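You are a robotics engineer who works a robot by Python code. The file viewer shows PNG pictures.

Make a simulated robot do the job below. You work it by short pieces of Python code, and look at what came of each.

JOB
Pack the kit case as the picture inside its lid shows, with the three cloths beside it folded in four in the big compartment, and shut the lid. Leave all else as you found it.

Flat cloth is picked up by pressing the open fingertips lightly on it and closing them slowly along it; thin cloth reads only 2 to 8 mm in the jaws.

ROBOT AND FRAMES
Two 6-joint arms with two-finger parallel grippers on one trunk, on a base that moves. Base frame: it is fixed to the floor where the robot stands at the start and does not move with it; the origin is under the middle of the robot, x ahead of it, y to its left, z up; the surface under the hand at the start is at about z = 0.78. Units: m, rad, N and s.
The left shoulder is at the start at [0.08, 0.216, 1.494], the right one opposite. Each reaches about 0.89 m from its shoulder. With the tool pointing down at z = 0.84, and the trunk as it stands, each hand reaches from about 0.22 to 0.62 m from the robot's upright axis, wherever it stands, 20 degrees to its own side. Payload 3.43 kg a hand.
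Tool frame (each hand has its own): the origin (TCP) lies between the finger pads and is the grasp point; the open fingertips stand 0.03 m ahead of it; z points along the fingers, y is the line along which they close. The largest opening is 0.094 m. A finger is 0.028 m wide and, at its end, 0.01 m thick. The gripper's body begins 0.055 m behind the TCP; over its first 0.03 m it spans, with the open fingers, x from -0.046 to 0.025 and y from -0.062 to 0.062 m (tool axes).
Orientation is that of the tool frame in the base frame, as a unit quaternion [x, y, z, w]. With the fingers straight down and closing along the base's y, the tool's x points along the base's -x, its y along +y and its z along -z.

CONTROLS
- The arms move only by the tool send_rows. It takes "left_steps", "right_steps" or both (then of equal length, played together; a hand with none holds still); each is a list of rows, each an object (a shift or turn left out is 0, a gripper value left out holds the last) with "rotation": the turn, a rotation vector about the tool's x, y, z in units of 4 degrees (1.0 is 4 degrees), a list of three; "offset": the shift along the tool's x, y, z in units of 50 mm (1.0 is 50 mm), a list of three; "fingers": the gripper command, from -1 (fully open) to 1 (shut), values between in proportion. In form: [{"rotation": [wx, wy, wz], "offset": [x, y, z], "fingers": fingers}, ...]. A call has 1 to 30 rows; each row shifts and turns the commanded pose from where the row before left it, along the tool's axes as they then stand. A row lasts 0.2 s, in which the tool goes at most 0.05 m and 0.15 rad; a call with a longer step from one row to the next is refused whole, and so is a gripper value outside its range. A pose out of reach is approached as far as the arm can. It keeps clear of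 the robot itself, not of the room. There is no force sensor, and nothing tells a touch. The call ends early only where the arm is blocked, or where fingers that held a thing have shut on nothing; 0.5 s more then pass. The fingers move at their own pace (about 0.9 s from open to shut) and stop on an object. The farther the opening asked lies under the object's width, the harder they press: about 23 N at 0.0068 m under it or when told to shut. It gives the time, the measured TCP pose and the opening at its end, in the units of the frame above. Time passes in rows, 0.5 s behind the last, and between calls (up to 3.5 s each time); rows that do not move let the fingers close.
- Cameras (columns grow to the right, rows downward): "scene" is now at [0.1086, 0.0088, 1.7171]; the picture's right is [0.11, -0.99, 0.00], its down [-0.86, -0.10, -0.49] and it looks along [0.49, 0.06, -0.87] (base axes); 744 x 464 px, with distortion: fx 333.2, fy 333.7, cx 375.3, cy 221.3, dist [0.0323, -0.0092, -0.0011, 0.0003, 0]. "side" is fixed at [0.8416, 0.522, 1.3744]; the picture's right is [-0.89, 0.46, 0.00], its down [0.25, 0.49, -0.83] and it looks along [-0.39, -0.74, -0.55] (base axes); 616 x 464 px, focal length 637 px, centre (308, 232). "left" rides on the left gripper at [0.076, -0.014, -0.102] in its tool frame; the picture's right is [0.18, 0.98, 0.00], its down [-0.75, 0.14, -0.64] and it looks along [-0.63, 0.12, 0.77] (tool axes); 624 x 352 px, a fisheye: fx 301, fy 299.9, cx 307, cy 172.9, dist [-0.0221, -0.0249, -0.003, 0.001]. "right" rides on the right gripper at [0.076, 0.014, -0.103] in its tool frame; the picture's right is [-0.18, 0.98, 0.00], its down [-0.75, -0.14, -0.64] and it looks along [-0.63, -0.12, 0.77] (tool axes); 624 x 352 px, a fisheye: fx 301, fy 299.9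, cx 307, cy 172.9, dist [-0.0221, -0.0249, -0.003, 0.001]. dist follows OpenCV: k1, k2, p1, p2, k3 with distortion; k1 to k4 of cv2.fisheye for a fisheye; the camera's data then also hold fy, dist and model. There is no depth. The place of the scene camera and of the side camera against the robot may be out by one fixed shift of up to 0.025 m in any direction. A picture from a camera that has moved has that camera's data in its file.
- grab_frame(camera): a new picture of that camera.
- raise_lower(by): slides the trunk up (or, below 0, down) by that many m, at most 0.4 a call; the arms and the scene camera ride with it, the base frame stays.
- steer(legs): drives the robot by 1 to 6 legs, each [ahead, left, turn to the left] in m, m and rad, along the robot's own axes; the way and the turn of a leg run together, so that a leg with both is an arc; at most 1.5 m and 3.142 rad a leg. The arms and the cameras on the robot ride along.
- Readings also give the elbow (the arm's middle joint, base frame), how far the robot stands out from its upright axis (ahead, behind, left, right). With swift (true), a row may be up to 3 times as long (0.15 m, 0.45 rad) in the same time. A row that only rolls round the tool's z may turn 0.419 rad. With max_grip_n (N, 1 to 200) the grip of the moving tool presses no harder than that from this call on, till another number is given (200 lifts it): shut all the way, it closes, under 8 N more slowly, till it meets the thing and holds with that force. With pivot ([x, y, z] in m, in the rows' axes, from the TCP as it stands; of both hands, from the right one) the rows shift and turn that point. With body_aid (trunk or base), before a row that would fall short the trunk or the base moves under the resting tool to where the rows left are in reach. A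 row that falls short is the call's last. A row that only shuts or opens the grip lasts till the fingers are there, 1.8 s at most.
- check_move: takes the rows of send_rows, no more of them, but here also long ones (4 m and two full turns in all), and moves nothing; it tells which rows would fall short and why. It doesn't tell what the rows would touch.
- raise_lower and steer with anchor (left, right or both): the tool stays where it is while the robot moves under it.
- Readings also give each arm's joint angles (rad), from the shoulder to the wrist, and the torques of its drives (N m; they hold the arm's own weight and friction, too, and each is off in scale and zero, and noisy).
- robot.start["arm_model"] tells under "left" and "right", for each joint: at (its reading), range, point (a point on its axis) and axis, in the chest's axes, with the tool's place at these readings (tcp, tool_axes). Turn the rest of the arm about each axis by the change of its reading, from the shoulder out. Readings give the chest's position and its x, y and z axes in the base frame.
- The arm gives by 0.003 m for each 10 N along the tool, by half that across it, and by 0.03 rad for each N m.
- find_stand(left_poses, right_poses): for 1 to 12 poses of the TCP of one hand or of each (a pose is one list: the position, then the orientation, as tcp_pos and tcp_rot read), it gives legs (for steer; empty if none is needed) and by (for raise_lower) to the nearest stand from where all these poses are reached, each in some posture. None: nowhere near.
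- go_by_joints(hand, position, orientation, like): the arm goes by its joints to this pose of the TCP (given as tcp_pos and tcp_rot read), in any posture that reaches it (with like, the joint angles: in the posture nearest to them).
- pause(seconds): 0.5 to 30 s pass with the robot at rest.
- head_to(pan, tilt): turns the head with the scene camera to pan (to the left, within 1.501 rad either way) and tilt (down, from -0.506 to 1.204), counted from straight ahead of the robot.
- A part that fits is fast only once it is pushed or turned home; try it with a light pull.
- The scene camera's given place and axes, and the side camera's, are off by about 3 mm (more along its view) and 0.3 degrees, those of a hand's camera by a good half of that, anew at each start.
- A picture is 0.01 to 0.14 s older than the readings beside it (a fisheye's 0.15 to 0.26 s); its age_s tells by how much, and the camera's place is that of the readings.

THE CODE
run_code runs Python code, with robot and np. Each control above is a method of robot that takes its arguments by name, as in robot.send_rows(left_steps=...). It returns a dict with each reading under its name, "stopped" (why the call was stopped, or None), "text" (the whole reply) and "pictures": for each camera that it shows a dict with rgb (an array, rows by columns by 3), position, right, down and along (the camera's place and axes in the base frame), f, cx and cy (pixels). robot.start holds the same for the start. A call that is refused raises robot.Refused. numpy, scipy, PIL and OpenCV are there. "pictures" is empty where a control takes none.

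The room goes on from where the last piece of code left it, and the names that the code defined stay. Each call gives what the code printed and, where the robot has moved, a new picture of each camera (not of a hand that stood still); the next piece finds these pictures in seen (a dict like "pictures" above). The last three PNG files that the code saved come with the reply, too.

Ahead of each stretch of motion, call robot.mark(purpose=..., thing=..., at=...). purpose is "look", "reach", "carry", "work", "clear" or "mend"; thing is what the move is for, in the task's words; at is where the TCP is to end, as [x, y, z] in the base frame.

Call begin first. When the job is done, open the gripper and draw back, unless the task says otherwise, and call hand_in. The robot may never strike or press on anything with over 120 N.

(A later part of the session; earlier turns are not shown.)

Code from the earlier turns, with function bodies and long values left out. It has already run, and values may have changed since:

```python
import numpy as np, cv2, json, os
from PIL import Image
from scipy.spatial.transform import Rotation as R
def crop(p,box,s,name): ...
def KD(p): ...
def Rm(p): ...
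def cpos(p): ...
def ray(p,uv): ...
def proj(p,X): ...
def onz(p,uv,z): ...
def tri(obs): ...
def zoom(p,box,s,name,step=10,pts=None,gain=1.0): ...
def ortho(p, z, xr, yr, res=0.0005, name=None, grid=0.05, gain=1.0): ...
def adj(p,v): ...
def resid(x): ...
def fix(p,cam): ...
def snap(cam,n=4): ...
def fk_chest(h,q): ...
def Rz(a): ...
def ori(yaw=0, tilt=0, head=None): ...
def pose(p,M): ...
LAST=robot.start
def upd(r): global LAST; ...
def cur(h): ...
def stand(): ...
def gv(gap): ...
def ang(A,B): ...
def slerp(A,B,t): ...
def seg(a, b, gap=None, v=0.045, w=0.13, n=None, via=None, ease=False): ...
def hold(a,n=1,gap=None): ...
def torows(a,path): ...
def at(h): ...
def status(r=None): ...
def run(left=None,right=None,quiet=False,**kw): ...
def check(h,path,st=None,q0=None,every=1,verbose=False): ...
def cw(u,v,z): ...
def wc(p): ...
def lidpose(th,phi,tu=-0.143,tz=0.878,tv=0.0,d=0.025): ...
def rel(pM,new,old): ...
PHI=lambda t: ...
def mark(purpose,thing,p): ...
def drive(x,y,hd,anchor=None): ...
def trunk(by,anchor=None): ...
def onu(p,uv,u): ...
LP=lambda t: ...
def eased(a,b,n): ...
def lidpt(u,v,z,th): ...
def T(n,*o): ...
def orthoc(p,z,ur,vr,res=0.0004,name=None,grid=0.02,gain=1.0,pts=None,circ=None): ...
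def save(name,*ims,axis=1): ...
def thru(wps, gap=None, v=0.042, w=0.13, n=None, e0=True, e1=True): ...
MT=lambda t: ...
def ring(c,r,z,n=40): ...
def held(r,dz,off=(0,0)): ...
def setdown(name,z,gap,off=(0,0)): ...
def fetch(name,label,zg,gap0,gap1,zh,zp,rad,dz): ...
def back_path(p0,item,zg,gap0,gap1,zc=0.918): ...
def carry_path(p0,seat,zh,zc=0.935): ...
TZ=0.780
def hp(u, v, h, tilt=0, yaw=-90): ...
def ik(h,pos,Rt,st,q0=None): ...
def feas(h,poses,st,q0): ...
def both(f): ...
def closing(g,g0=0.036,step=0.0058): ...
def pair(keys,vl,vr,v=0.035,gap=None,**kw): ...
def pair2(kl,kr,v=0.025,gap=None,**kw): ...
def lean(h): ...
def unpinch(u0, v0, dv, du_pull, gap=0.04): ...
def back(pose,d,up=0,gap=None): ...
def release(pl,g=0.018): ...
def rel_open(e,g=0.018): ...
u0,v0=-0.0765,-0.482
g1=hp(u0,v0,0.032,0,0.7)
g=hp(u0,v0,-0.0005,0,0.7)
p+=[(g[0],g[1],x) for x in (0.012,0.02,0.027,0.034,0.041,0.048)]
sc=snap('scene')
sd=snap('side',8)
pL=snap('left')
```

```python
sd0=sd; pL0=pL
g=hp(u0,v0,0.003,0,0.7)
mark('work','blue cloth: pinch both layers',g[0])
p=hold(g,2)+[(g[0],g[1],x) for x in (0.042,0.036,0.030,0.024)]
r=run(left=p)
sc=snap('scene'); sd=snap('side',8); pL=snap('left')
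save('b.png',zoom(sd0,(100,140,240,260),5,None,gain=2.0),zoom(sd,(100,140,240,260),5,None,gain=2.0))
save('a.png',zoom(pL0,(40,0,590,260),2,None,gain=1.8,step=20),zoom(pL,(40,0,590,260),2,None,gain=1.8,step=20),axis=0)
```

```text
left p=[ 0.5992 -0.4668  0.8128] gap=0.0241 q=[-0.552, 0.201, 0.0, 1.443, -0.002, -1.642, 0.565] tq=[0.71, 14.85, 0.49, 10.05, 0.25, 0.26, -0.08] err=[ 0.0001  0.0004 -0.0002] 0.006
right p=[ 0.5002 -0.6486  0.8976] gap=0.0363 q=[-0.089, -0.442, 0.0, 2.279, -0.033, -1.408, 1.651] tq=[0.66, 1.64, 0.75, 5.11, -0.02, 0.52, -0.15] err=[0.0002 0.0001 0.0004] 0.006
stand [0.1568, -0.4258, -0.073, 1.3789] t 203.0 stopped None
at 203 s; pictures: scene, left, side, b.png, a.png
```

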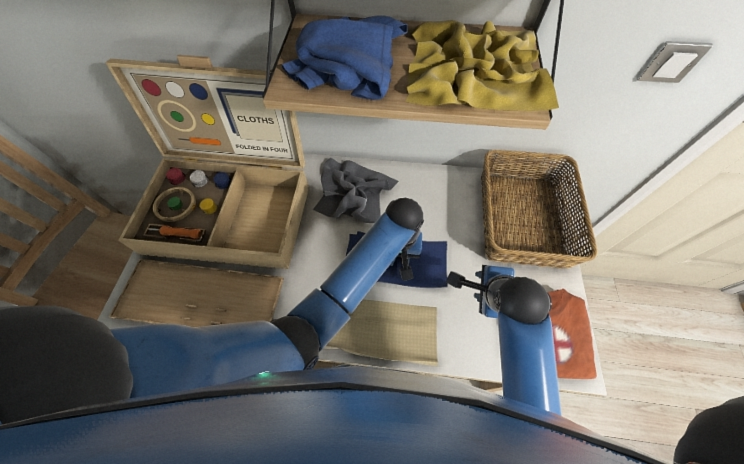

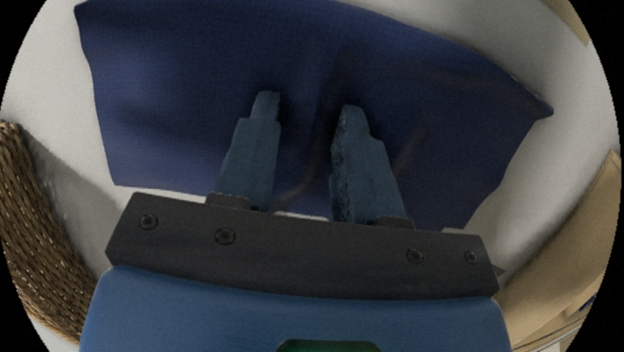

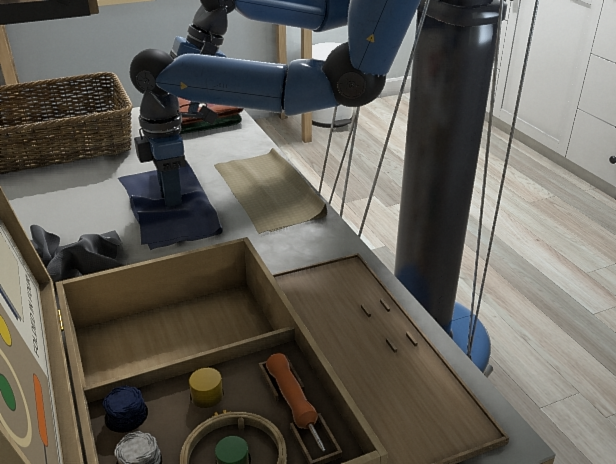

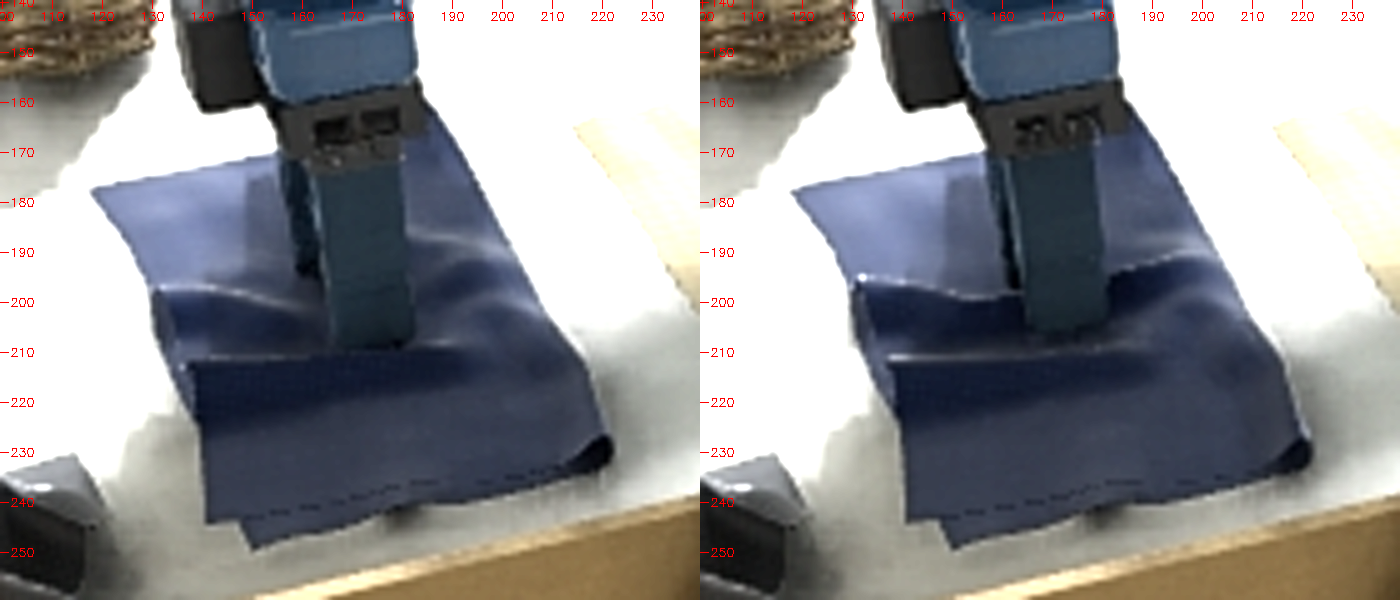

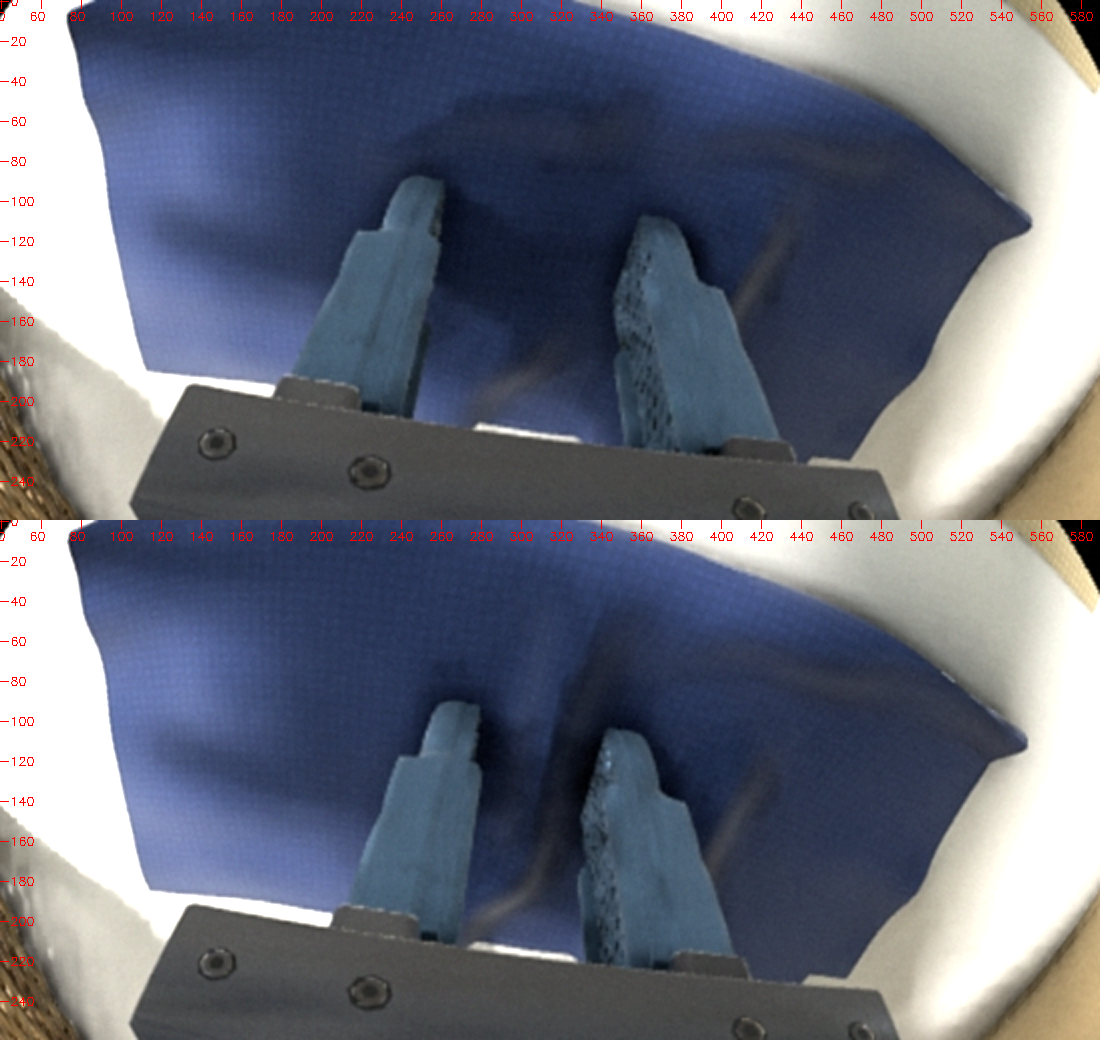

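```python
print('lean',lean('left'))
ly=lean('left')[0]
def roll(pose,a):
    # turn about tool x through the fingertips' middle
    p,M=pose[0],pose[1]; tip=p+0.03*M[:,2]; N=M@R.from_rotvec([a,0,0]).as_matrix(); return (tip-0.03*N[:,2],N)
gu=hp(u0,v0,0.0045,0,0.7); g=hp(u0,v0,0.0012,0,0.7)
g=roll(g,ly*0.7); gu=roll(gu,ly*0.7); print(g[1][:,1])
p=[(gu[0],gu[1],0.035),(gu[0],gu[1],0.05),(gu[0],gu[1],0.05)]+hold(g,2)+[(g[0],g[1],x) for x in np.arange(0.046,0.017,-0.004)]
r=run(left=p); print('lean',lean('left'))
sc=snap('scene'); sd=snap('side',8); pL=snap('left')
save('b.png',zoom(sd0,(100,140,240,260),5,None,gain=2.0),zoom(sd,(100,140,240,260),5,None,gain=2.0))
save('a.png',zoom(pL0,(40,0,590,260),2,None,gain=1.8,step=20),zoom(pL,(40,0,590,260),2,None,gain=1.8,step=20),axis=0)
```

```text
lean (np.float64(0.00012388045536057703), np.float64(-0.003996143721308937))
[ 0.0576  0.9983 -0.0001]
left p=[ 0.5997 -0.4674  0.8121] gap=0.0166 q=[-0.553, 0.202, 0.0, 1.44, -0.002, -1.637, 0.567] tq=[0.48, 12.54, 0.76, 9.2, 0.16, 0.34, -0.1] err=[ 0.0006 -0.0002  0.0009] 0.006
right p=[ 0.5    -0.6486  0.8977] gap=0.0363 q=[-0.089, -0.442, 0.0, 2.279, -0.033, -1.408, 1.651] tq=[0.63, 1.87, 0.91, 4.97, -0.01, 0.5, -0.15] err=[0.     0.0001 0.0005] 0.006
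stand [0.1567, -0.4258, -0.073, 1.379] t 207.6 stopped None
lean (np.float64(0.0001798365285955067), np.float64(-0.005994550953183557))
at 208 s; pictures: scene, left, side, b.png, a.png
```

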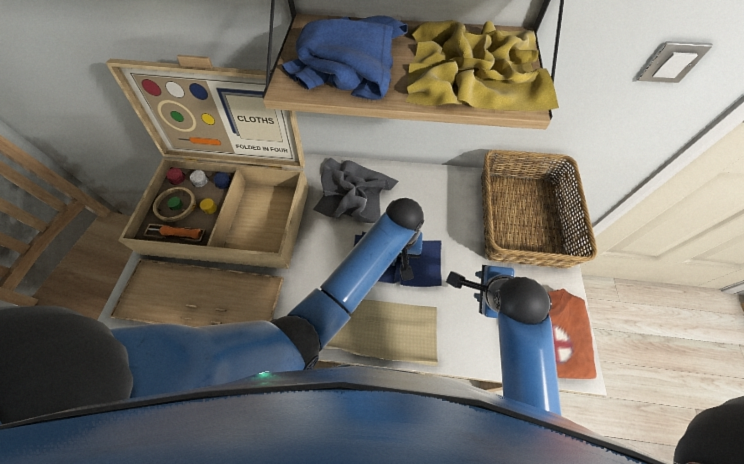

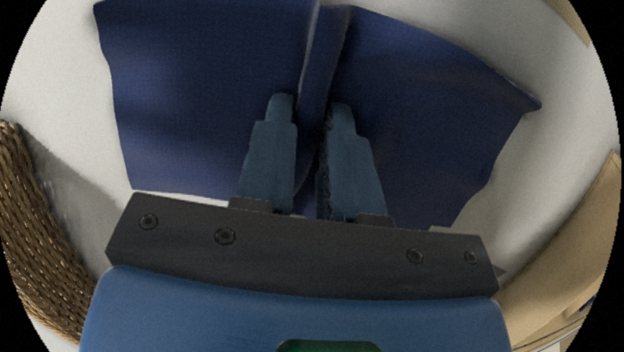

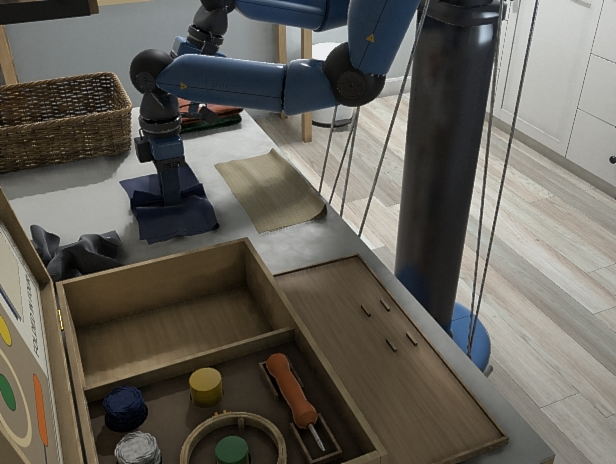

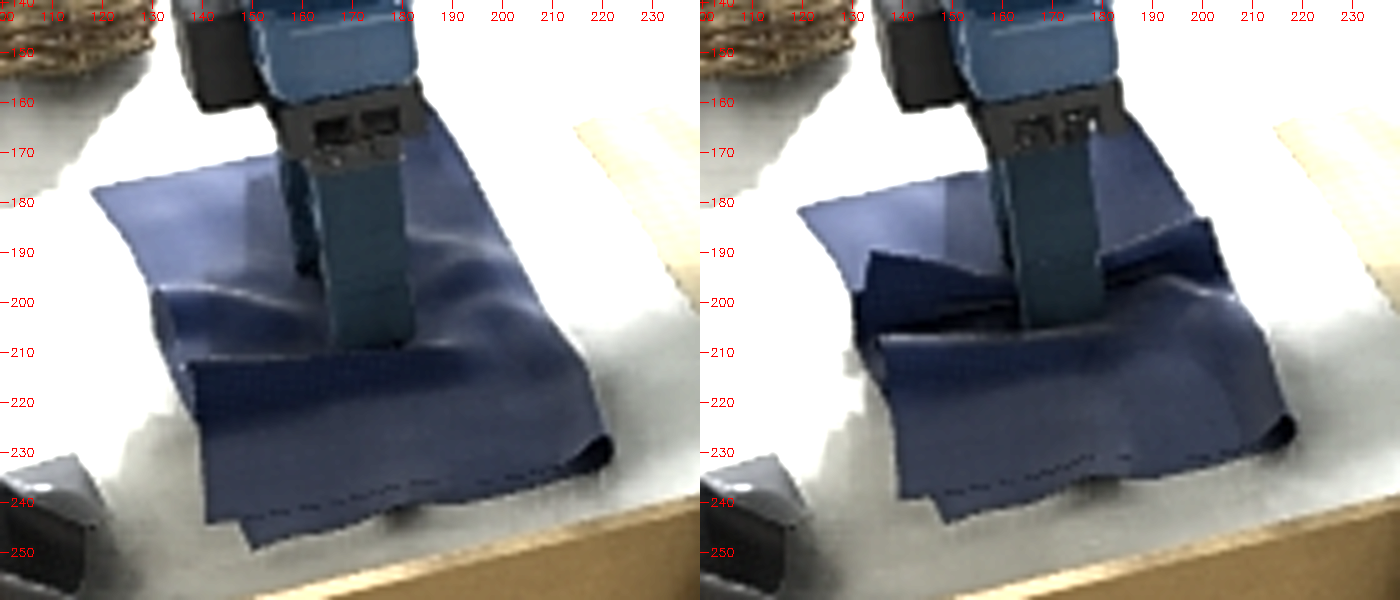

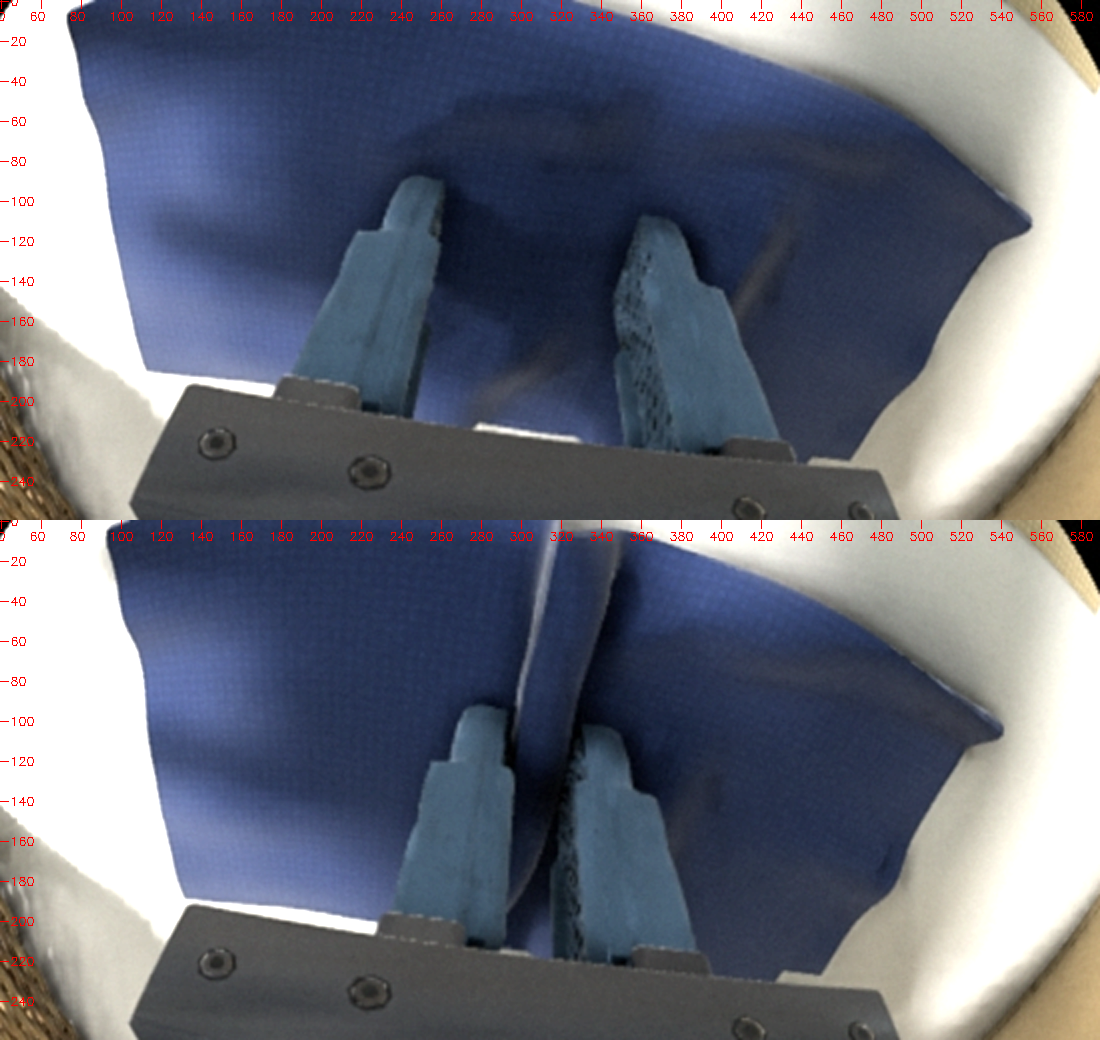

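```python
p=[(g[0],g[1],0.0125),(g[0],g[1],0.0)]
r=run(left=p)
print('gap',LAST['left_finger_gap'])
if LAST['left_finger_gap']>0.003:
    p=thru([at('left'),hp(u0,v0,0.03,0,0.7),hp(u0,v0+0.003,0.08,4,0),hp(u0+0.003,v0+0.012,0.125,9,0)],v=0.028)
    mark('work','blue cloth: second fold',p[-1][0])
    r=run(left=p)
sc=snap('scene'); sd=snap('side',8); pL=snap('left')
zoom(sd,(90,80,270,270),5,'b.png',gain=2.0)
zoom(pL,(100,0,520,280),2,'a.png',gain=1.8,step=20)
zoom(sc,(330,180,480,320),6,'c.png',gain=1.8)
```

```text
left p=[ 0.5996 -0.4671  0.8122] gap=0.0100 q=[-0.552, 0.201, 0.0, 1.443, 0.0, -1.637, 0.564] tq=[0.94, 12.22, 0.93, 9.62, 0.05, 0.15, -0.09] err=[0.0005 0.0001 0.001 ] 0.008
right p=[ 0.5    -0.6487  0.8977] gap=0.0363 q=[-0.089, -0.442, 0.0, 2.279, -0.033, -1.408, 1.651] tq=[0.65, 1.62, 0.9, 4.93, -0.02, 0.53, -0.13] err=[0.     0.     0.0005] 0.006
stand [0.1567, -0.4258, -0.073, 1.379] t 209.1 stopped None
gap 0.01
left p=[ 0.5973 -0.4548  0.9341] gap=0.0096 q=[-0.574, 0.154, 0.0, 1.885, -0.096, -1.901, 0.539] tq=[0.81, 12.91, 0.48, 9.35, 0.11, 0.4, -0.13] err=[-0.0009  0.0003 -0.0005] 0.006
right p=[ 0.5001 -0.6486  0.8977] gap=0.0363 q=[-0.089, -0.442, 0.0, 2.279, -0.033, -1.408, 1.651] tq=[0.62, 1.81, 0.67, 5.2, -0.08, 0.51, -0.13] err=[0.0001 0.0001 0.0005] 0.006
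stand [0.1567, -0.4258, -0.073, 1.3789] t 210.8 stopped None
at 211 s; pictures: scene, left, side, b.png, a.png, c.png
```

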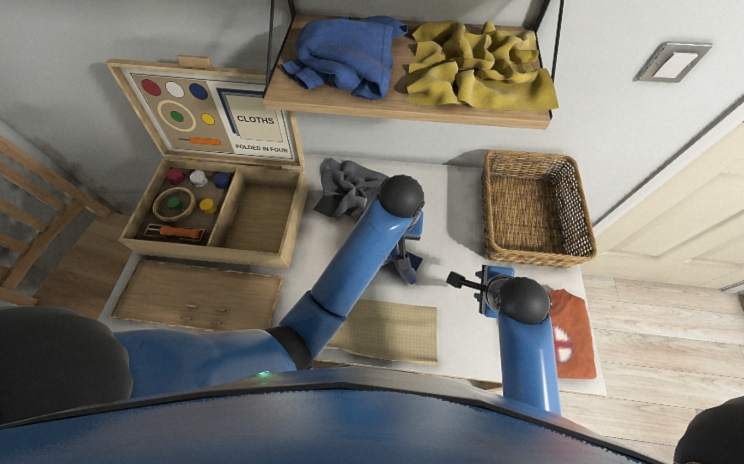

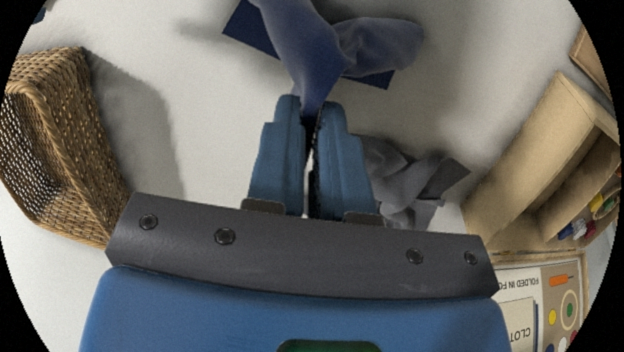

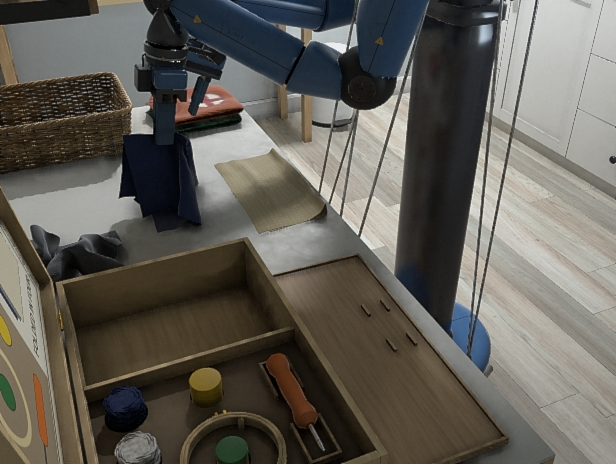

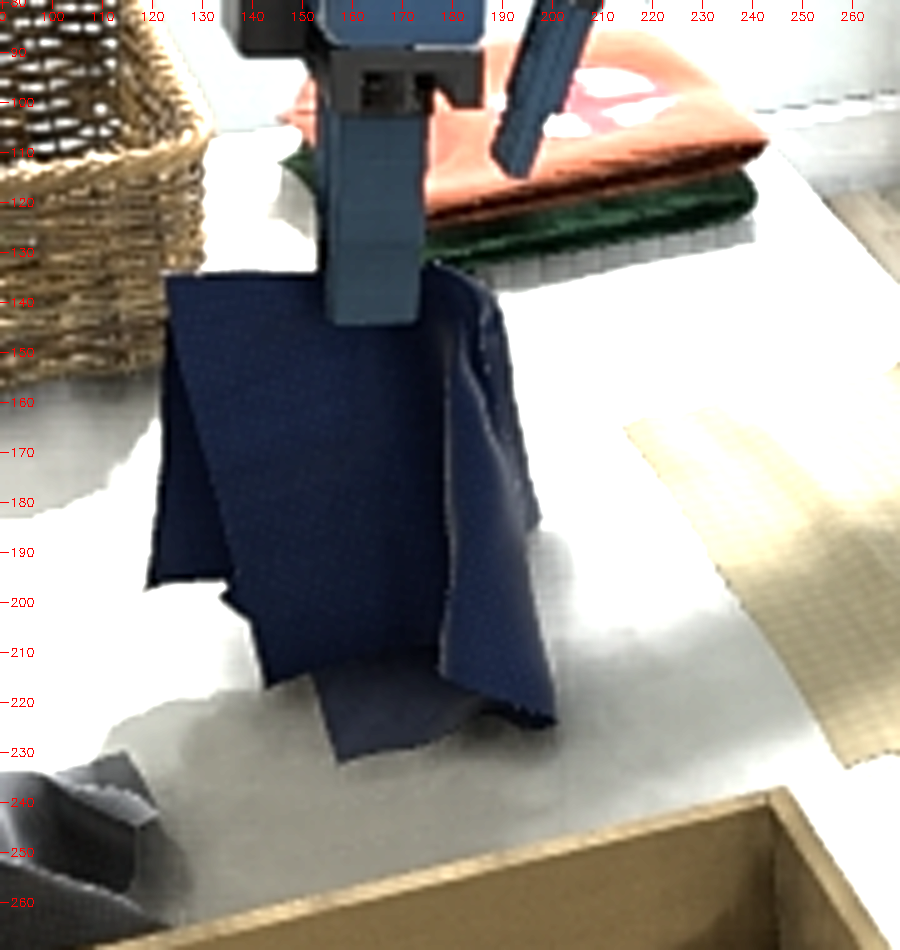

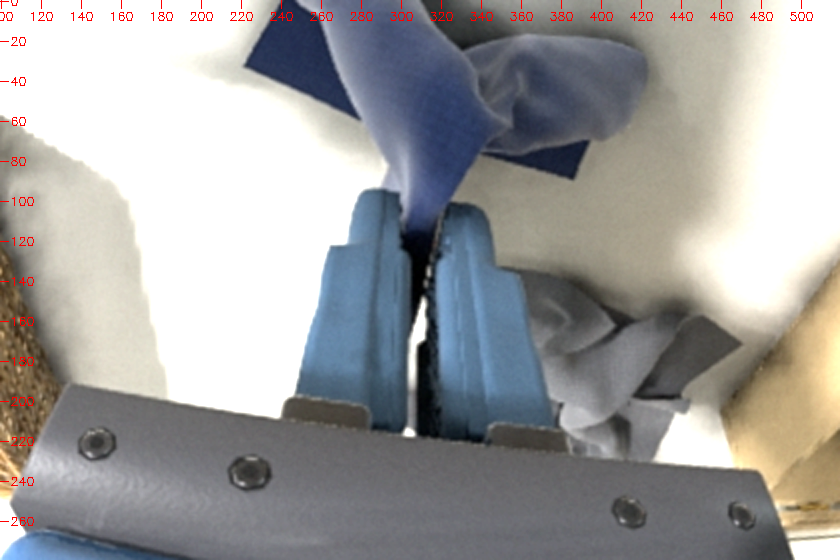

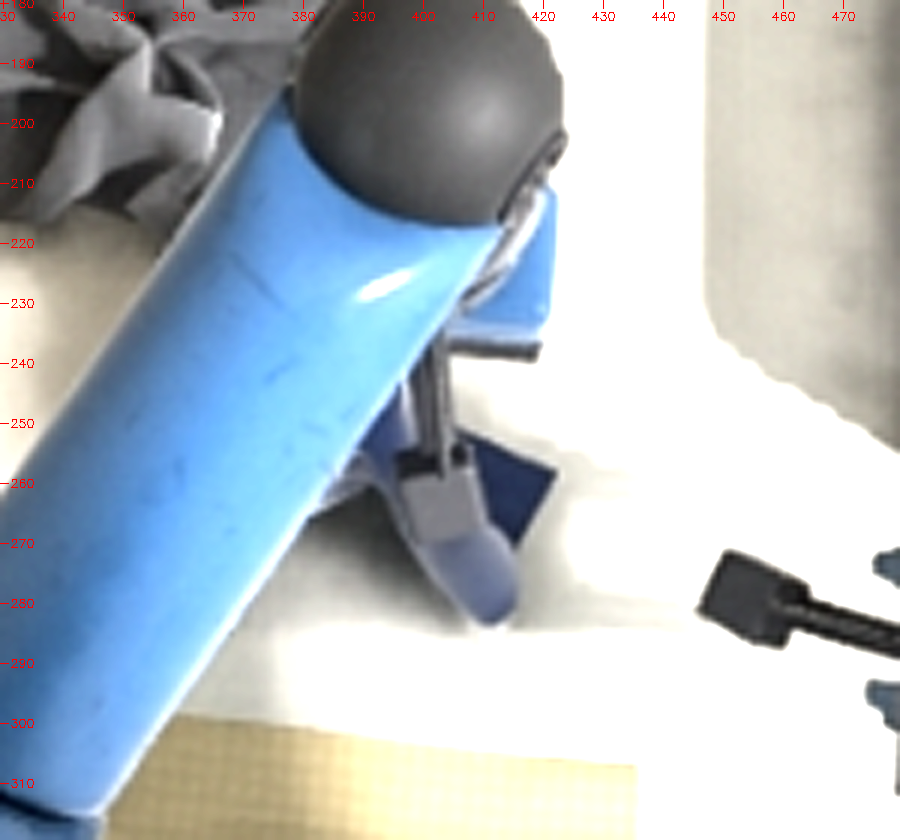

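```python
sd=snap('side',16); sc=snap('scene',8); pL=snap('left',8)
for nm,p_,uv in (('sideL',sd,(157.3,232)),('side?',sd,(133.5,198.5)),('sceneR',sc,(422,257.8)),('camR',pL,(221.5,32.5)),('camL',pL,(386.5,89))):
    print(nm,wc(onz(p_,uv,TZ+0.002)))
def enh(im,g=0.55,k=1.0): return (np.clip((im/255.)**g*k,0,1)*255).astype(np.uint8)
Image.fromarray(enh(zoom(sd,(105,120,215,245),8,None),0.5,1.3)).save('b.png')
Image.fromarray(enh(zoom(pL,(190,0,460,150),4,None,step=20),0.6,1.1)).save('a.png')
orthoc(sc,TZ+0.002,(-0.34,0.28),(-0.74,-0.18),0.0007,'c.png',grid=0.04)
```

```text
sideL [-0.0326 -0.3897  0.782 ]
side? [-0.0174 -0.5158  0.782 ]
sceneR [-0.0587 -0.5442  0.782 ]
camR [-0.0616 -0.5479  0.782 ]
camL [-0.0312 -0.3893  0.782 ]
at 211 s; pictures: b.png, a.png, c.png
```

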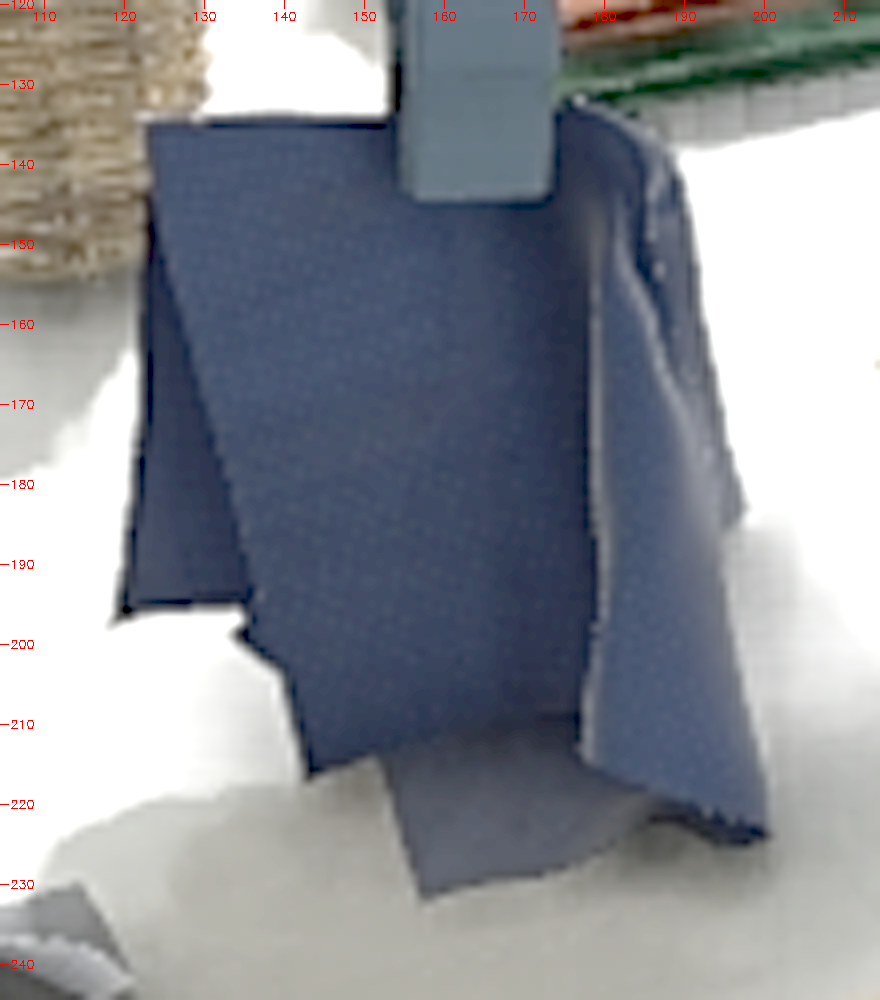

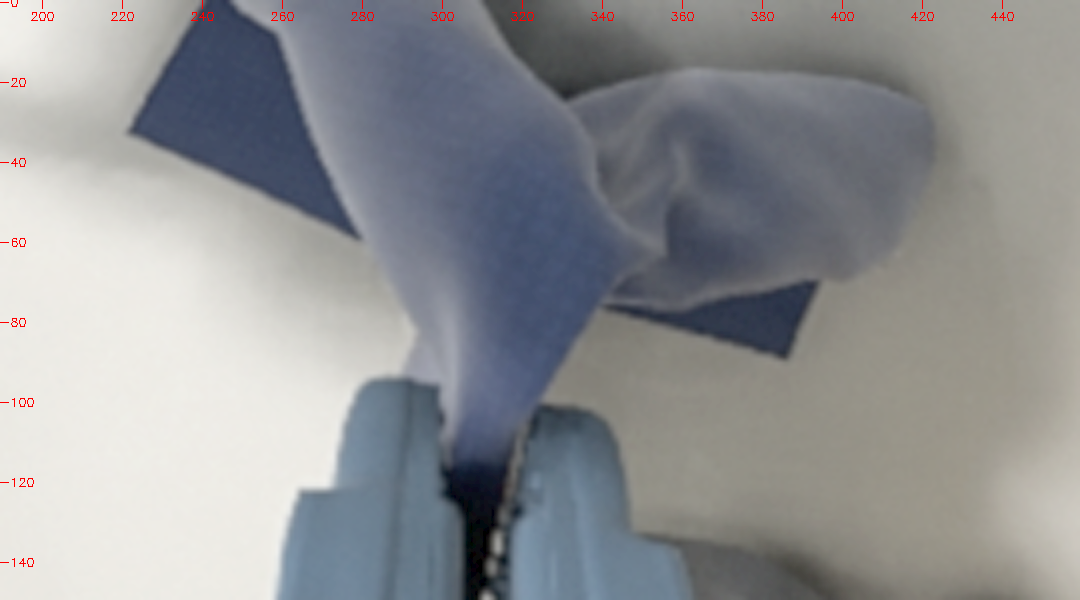

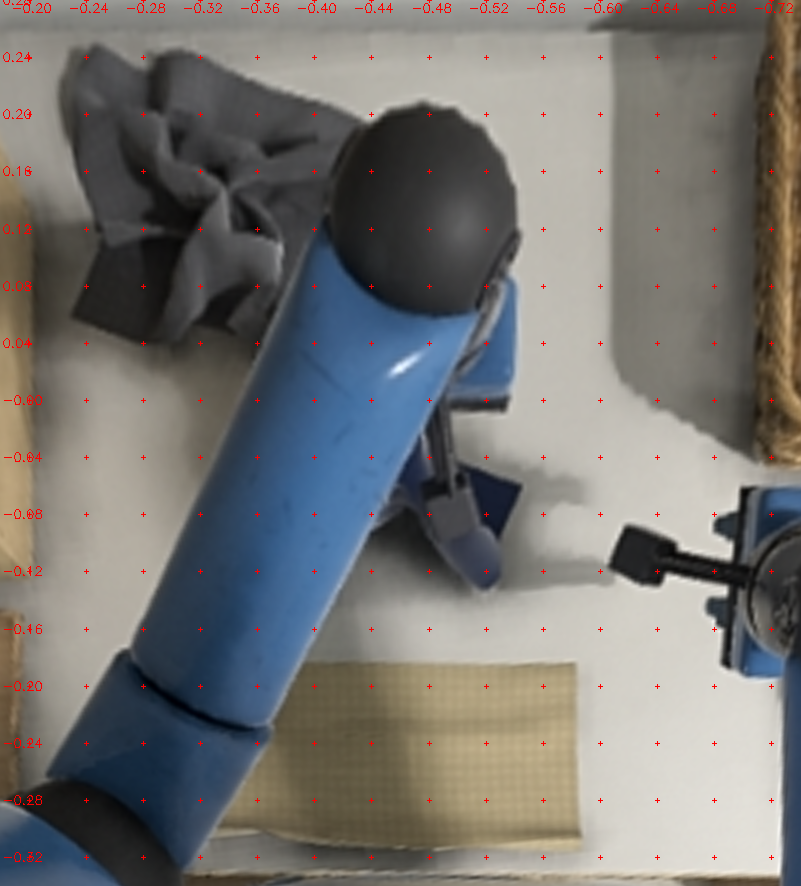

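```python
p=thru([at('left'),hp(-0.13,-0.47,0.115,10,0),hp(-0.19,-0.468,0.07,10,0),hp(-0.225,-0.466,0.022,8,0)],v=0.03)
check('left',p)
print(robot.check_move(left_steps=torows(at('left'),p))['text'])
mark('mend','blue cloth: uncover its corners',p[-1][0])
r=run(left=p)
sd=snap('side',8); sc=snap('scene',8); pL=snap('left',8)
Image.fromarray(enh(zoom(sd,(105,120,345,265),5,None),0.6,1.1)).save('b.png')
orthoc(sc,TZ+0.002,(-0.34,0.1),(-0.70,-0.26),0.0005,'c.png',grid=0.02,gain=1.2)
```

```text
left rows 8 worst 0.0000 qmin [-0.85 -0.21  0.    1.93 -0.13 -1.91  0.56] qmax [-0.6   0.11  0.    2.05 -0.1  -1.65  0.84] elbow zmin 1.01 max dq 0.07
every row is in reach
left p=[ 0.4477 -0.4398  0.8305] gap=0.0096 q=[-0.853, -0.216, 0.0, 1.953, -0.11, -1.646, 0.841] tq=[1.15, 6.7, 0.72, 10.2, 0.15, 0.22, -0.16] err=[-0.0002  0.0008 -0.0012] 0.006
right p=[ 0.5001 -0.6486  0.8977] gap=0.0363 q=[-0.089, -0.442, 0.0, 2.279, -0.033, -1.408, 1.651] tq=[0.55, 1.57, 0.88, 5.02, -0.04, 0.54, -0.14] err=[0.0001 0.0001 0.0005] 0.006
stand [0.1568, -0.4258, -0.073, 1.379] t 213.1 stopped None
at 213 s; pictures: scene, left, side, b.png, c.png
```

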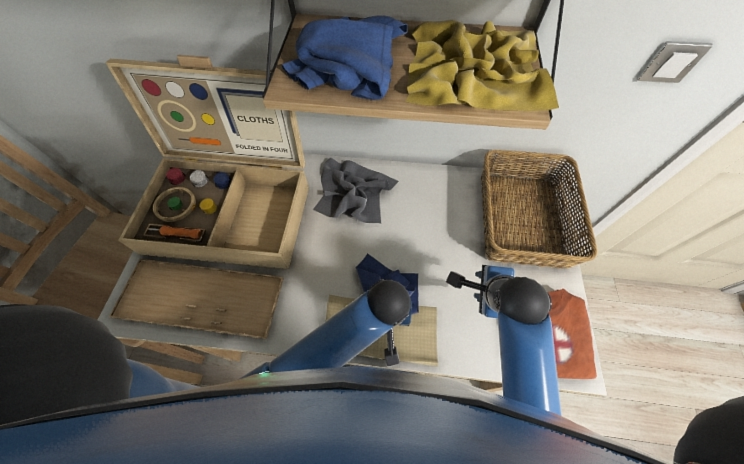

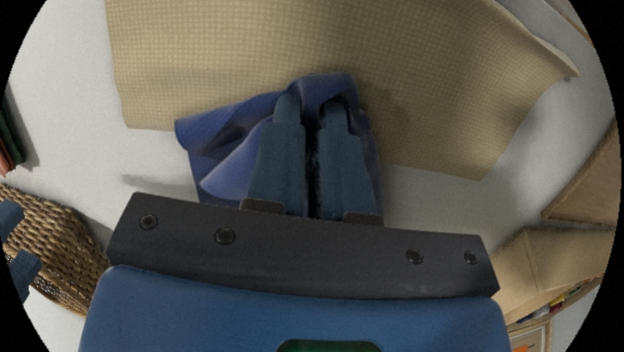

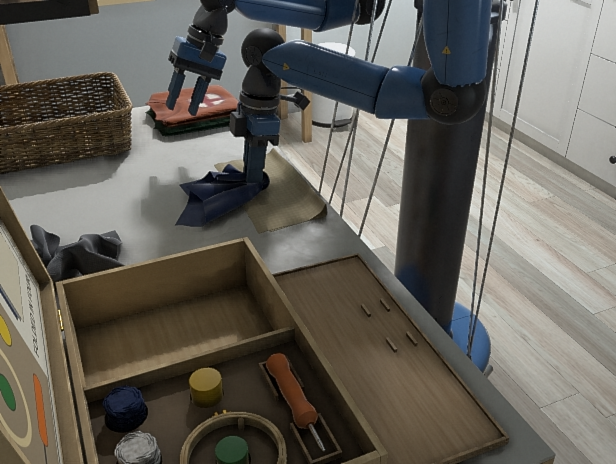

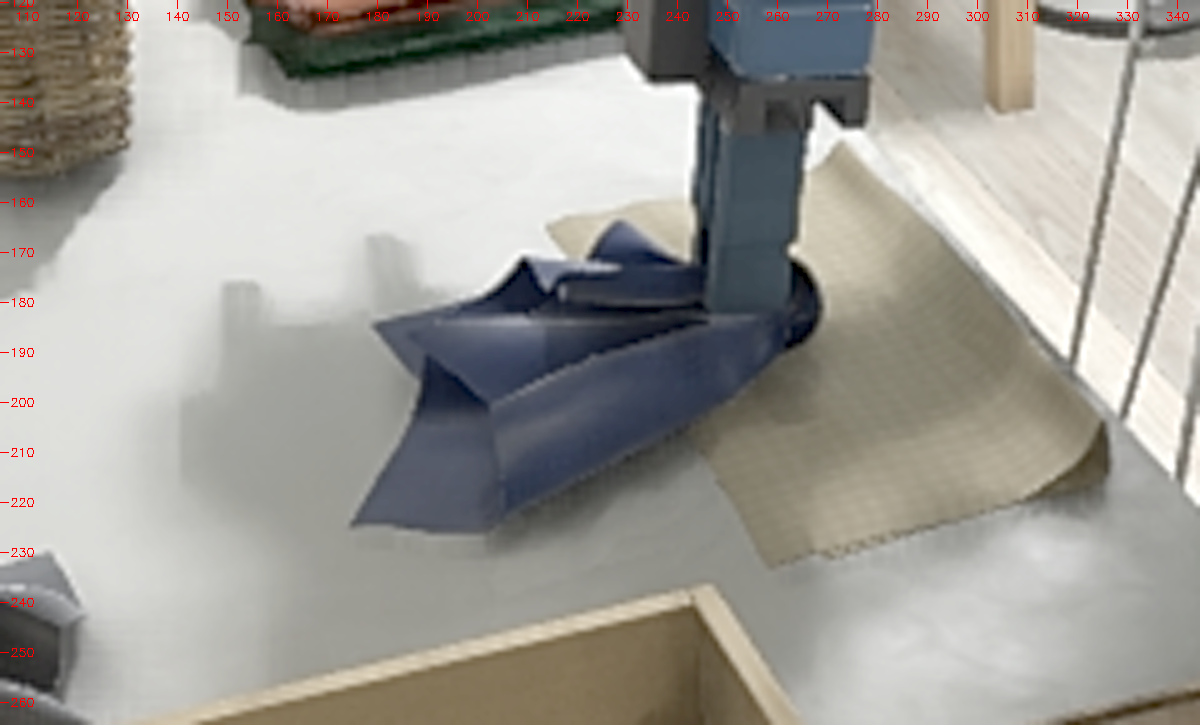

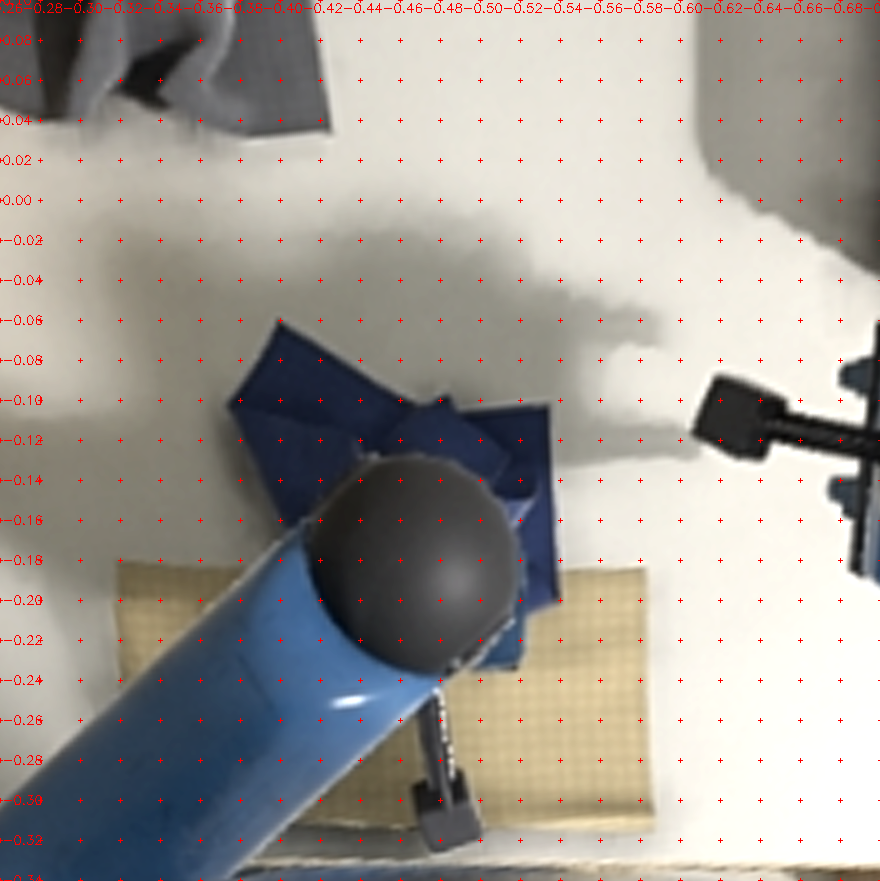

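```python
e=at('left')
p=[(e[0],e[1],0.03),(e[0],e[1],0.03)]
p+=thru([e,hp(-0.225,-0.466,0.055,8,-4),hp(-0.18,-0.44,0.085,8,-45),hp(-0.10,-0.395,0.075,3,-105)],v=0.035,w=0.145)
check('left',p)
print(robot.check_move(left_steps=torows(at('left'),p))['text'])
mark('mend','blue cloth: left corner',p[-1][0])
r=run(left=p)
sd=snap('side',8); sc=snap('scene',8); pL=snap('left',8)
Image.fromarray(enh(zoom(sd,(105,120,345,265),5,None),0.6,1.1)).save('b.png')
a=enh(orthoc(pL,TZ+0.002,(-0.28,0.0),(-0.60,-0.32),0.0004,None,grid=0.02),0.6,1.1)
b=enh(orthoc(sc,TZ+0.002,(-0.28,0.0),(-0.60,-0.32),0.0004,None,grid=0.02),0.6,1.1)
save('c.png',a,b)
```

```text
left rows 17 worst 0.0000 qmin [-0.85 -0.22  0.    1.89 -0.11 -1.87 -1.44] qmax [-0.4   0.02  0.    2.1  -0.02 -1.65  0.84] elbow zmin 1.01 max dq 0.18
every row is in reach
left p=[ 0.5806 -0.3781  0.8844] gap=0.0296 q=[-0.398, 0.021, 0.0, 1.892, -0.024, -1.864, -1.442] tq=[0.92, 10.63, 0.33, 9.52, 0.08, 0.2, -0.14] err=[ 0.0005  0.0006 -0.0006] 0.004
right p=[ 0.5002 -0.6486  0.8976] gap=0.0363 q=[-0.089, -0.442, 0.0, 2.279, -0.033, -1.408, 1.651] tq=[0.68, 2.01, 0.74, 4.96, -0.04, 0.54, -0.15] err=[0.0002 0.0001 0.0004] 0.006
stand [0.1568, -0.4258, -0.073, 1.3789] t 217.5 stopped None
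at 218 s; pictures: scene, left, side, b.png, c.png
```

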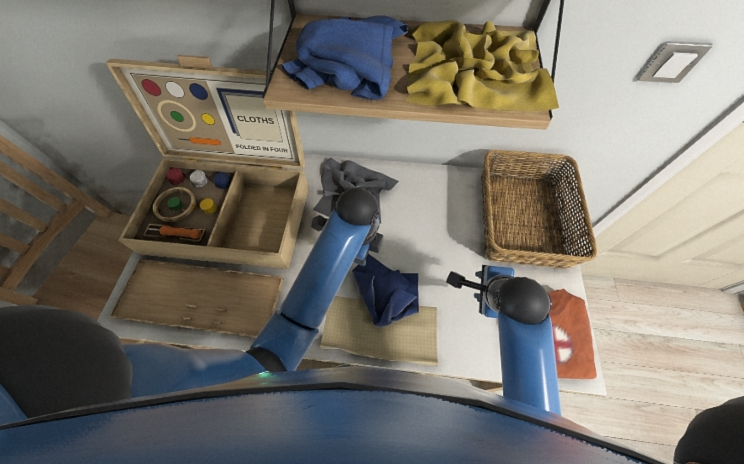

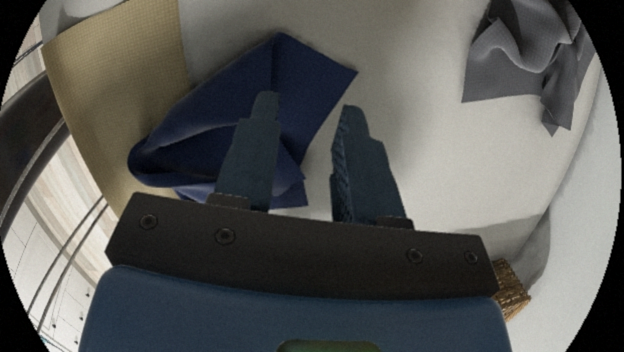

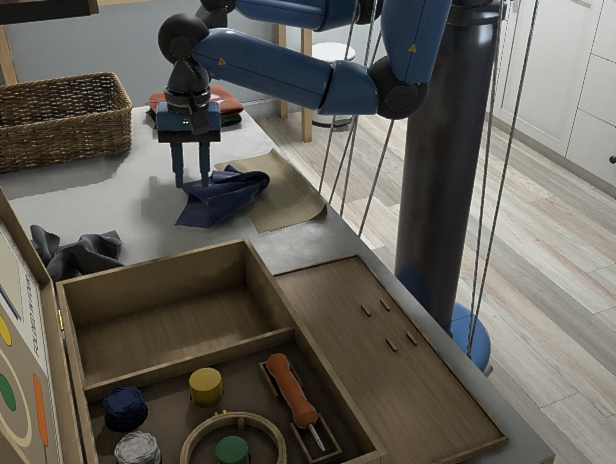

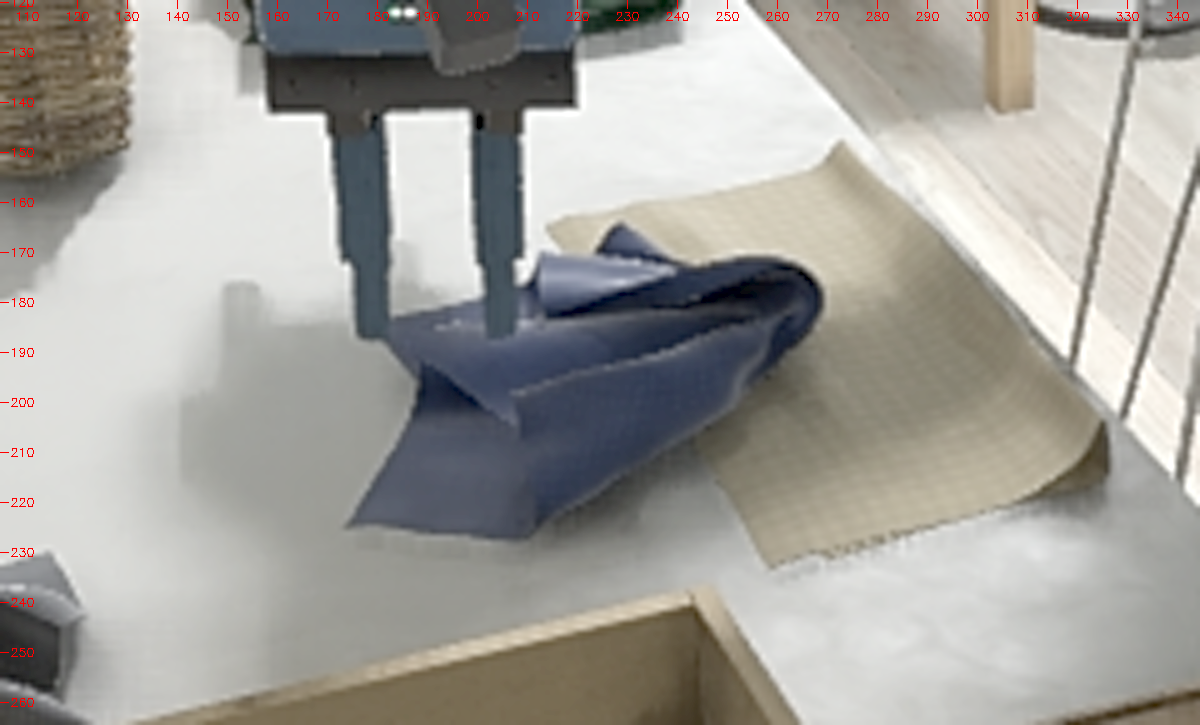

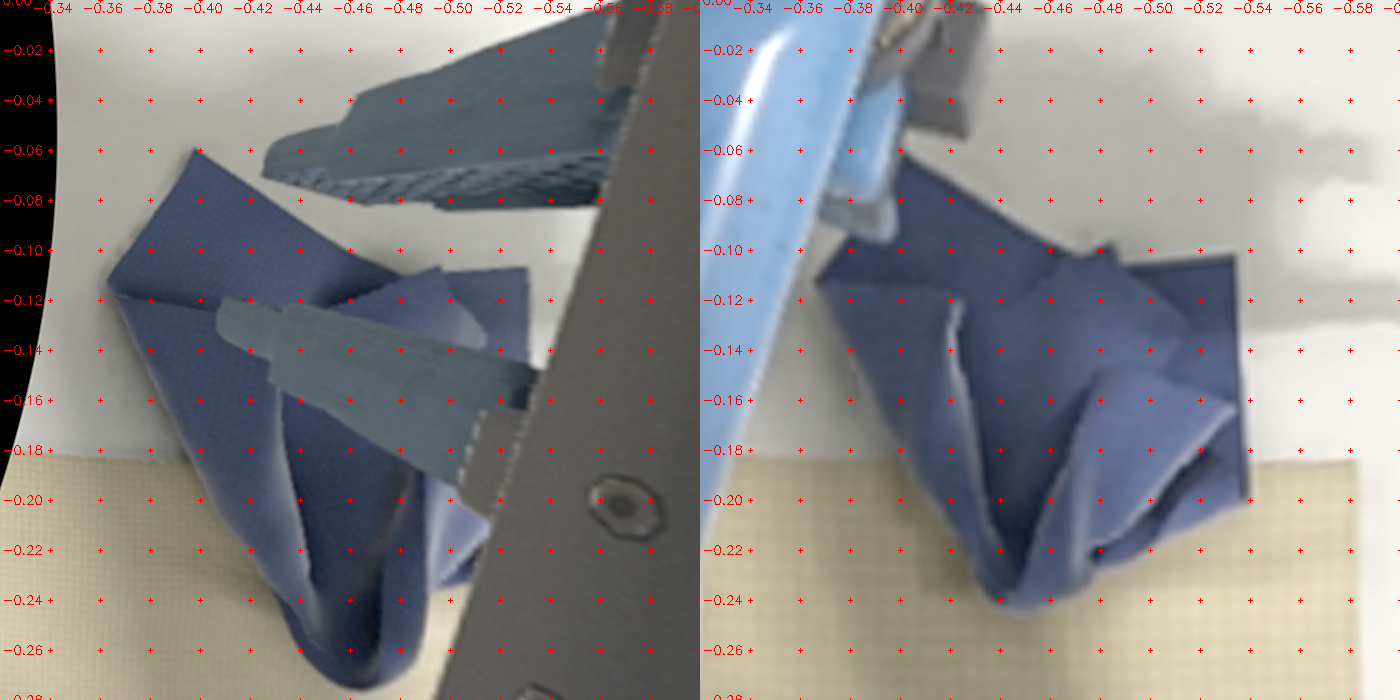

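```python
c=np.array([-0.060,-0.398]); s_=np.array([-0.83,0.557]); f_=np.array([-0.557,-0.83])
q=c+0.0265*s_+0.016*f_
g=hp(q[0],q[1],-0.0005,0,-124)
p=thru([at('left'),hp(q[0]+0.002,q[1],0.025,0,-122),g],gap=0.034,v=0.024)+hold(g,1)+closing(g,0.034,0.005)
mark('mend','blue cloth: left corner',g[0])
r=run(left=p)
print('gap',LAST['left_finger_gap'])
if LAST['left_finger_gap']>0.0016:
    p=thru([at('left'),hp(q[0],q[1]+0.004,0.025,0,-120),hp(-0.09,-0.34,0.05,0,-105),hp(-0.11,-0.295,0.05,0,-90)],v=0.025)
    mark('mend','blue cloth: straighten its far edge',p[-1][0])
    r=run(left=p)
sd=snap('side',8); sc=snap('scene',8); pL=snap('left',8)
Image.fromarray(enh(zoom(sd,(105,120,345,285),5,None),0.6,1.1)).save('b.png')
b=enh(orthoc(sc,TZ+0.002,(-0.30,0.0),(-0.62,-0.24),0.0004,None,grid=0.02),0.6,1.1)
save('c.png',b)
```

```text
left p=[ 0.5912 -0.3809  0.8112] gap=0.0022 q=[-0.379, 0.056, 0.0, 1.62, -0.002, -1.674, -1.785] tq=[0.32, 9.54, 0.43, 8.44, 0.22, 0.44, -0.09] err=[0.0005 0.     0.0017] 0.006
right p=[ 0.4998 -0.6486  0.8978] gap=0.0363 q=[-0.089, -0.442, 0.0, 2.279, -0.033, -1.408, 1.651] tq=[0.64, 1.8, 0.79, 5.06, -0.05, 0.51, -0.16] err=[-0.0002  0.0001  0.0006] 0.006
stand [0.1568, -0.4258, -0.073, 1.379] t 221.4 stopped None
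gap 0.0022
left p=[ 0.5793 -0.2779  0.8601] gap=0.0022 q=[-0.113, -0.056, 0.0, 1.901, 0.0, -1.838, -1.461] tq=[0.54, 9.42, 0.57, 10.24, 0.21, 0.12, -0.02] err=[0.0006 0.0004 0.0001] 0.008
right p=[ 0.5002 -0.6486  0.8976] gap=0.0363 q=[-0.089, -0.442, 0.0, 2.279, -0.033, -1.408, 1.651] tq=[0.55, 1.79, 0.84, 5.02, -0.07, 0.5, -0.14] err=[0.0002 0.0001 0.0004] 0.006
stand [0.1567, -0.4258, -0.073, 1.3789] t 223.2 stopped None
at 225 s; pictures: scene, left, side, b.png, c.png
```

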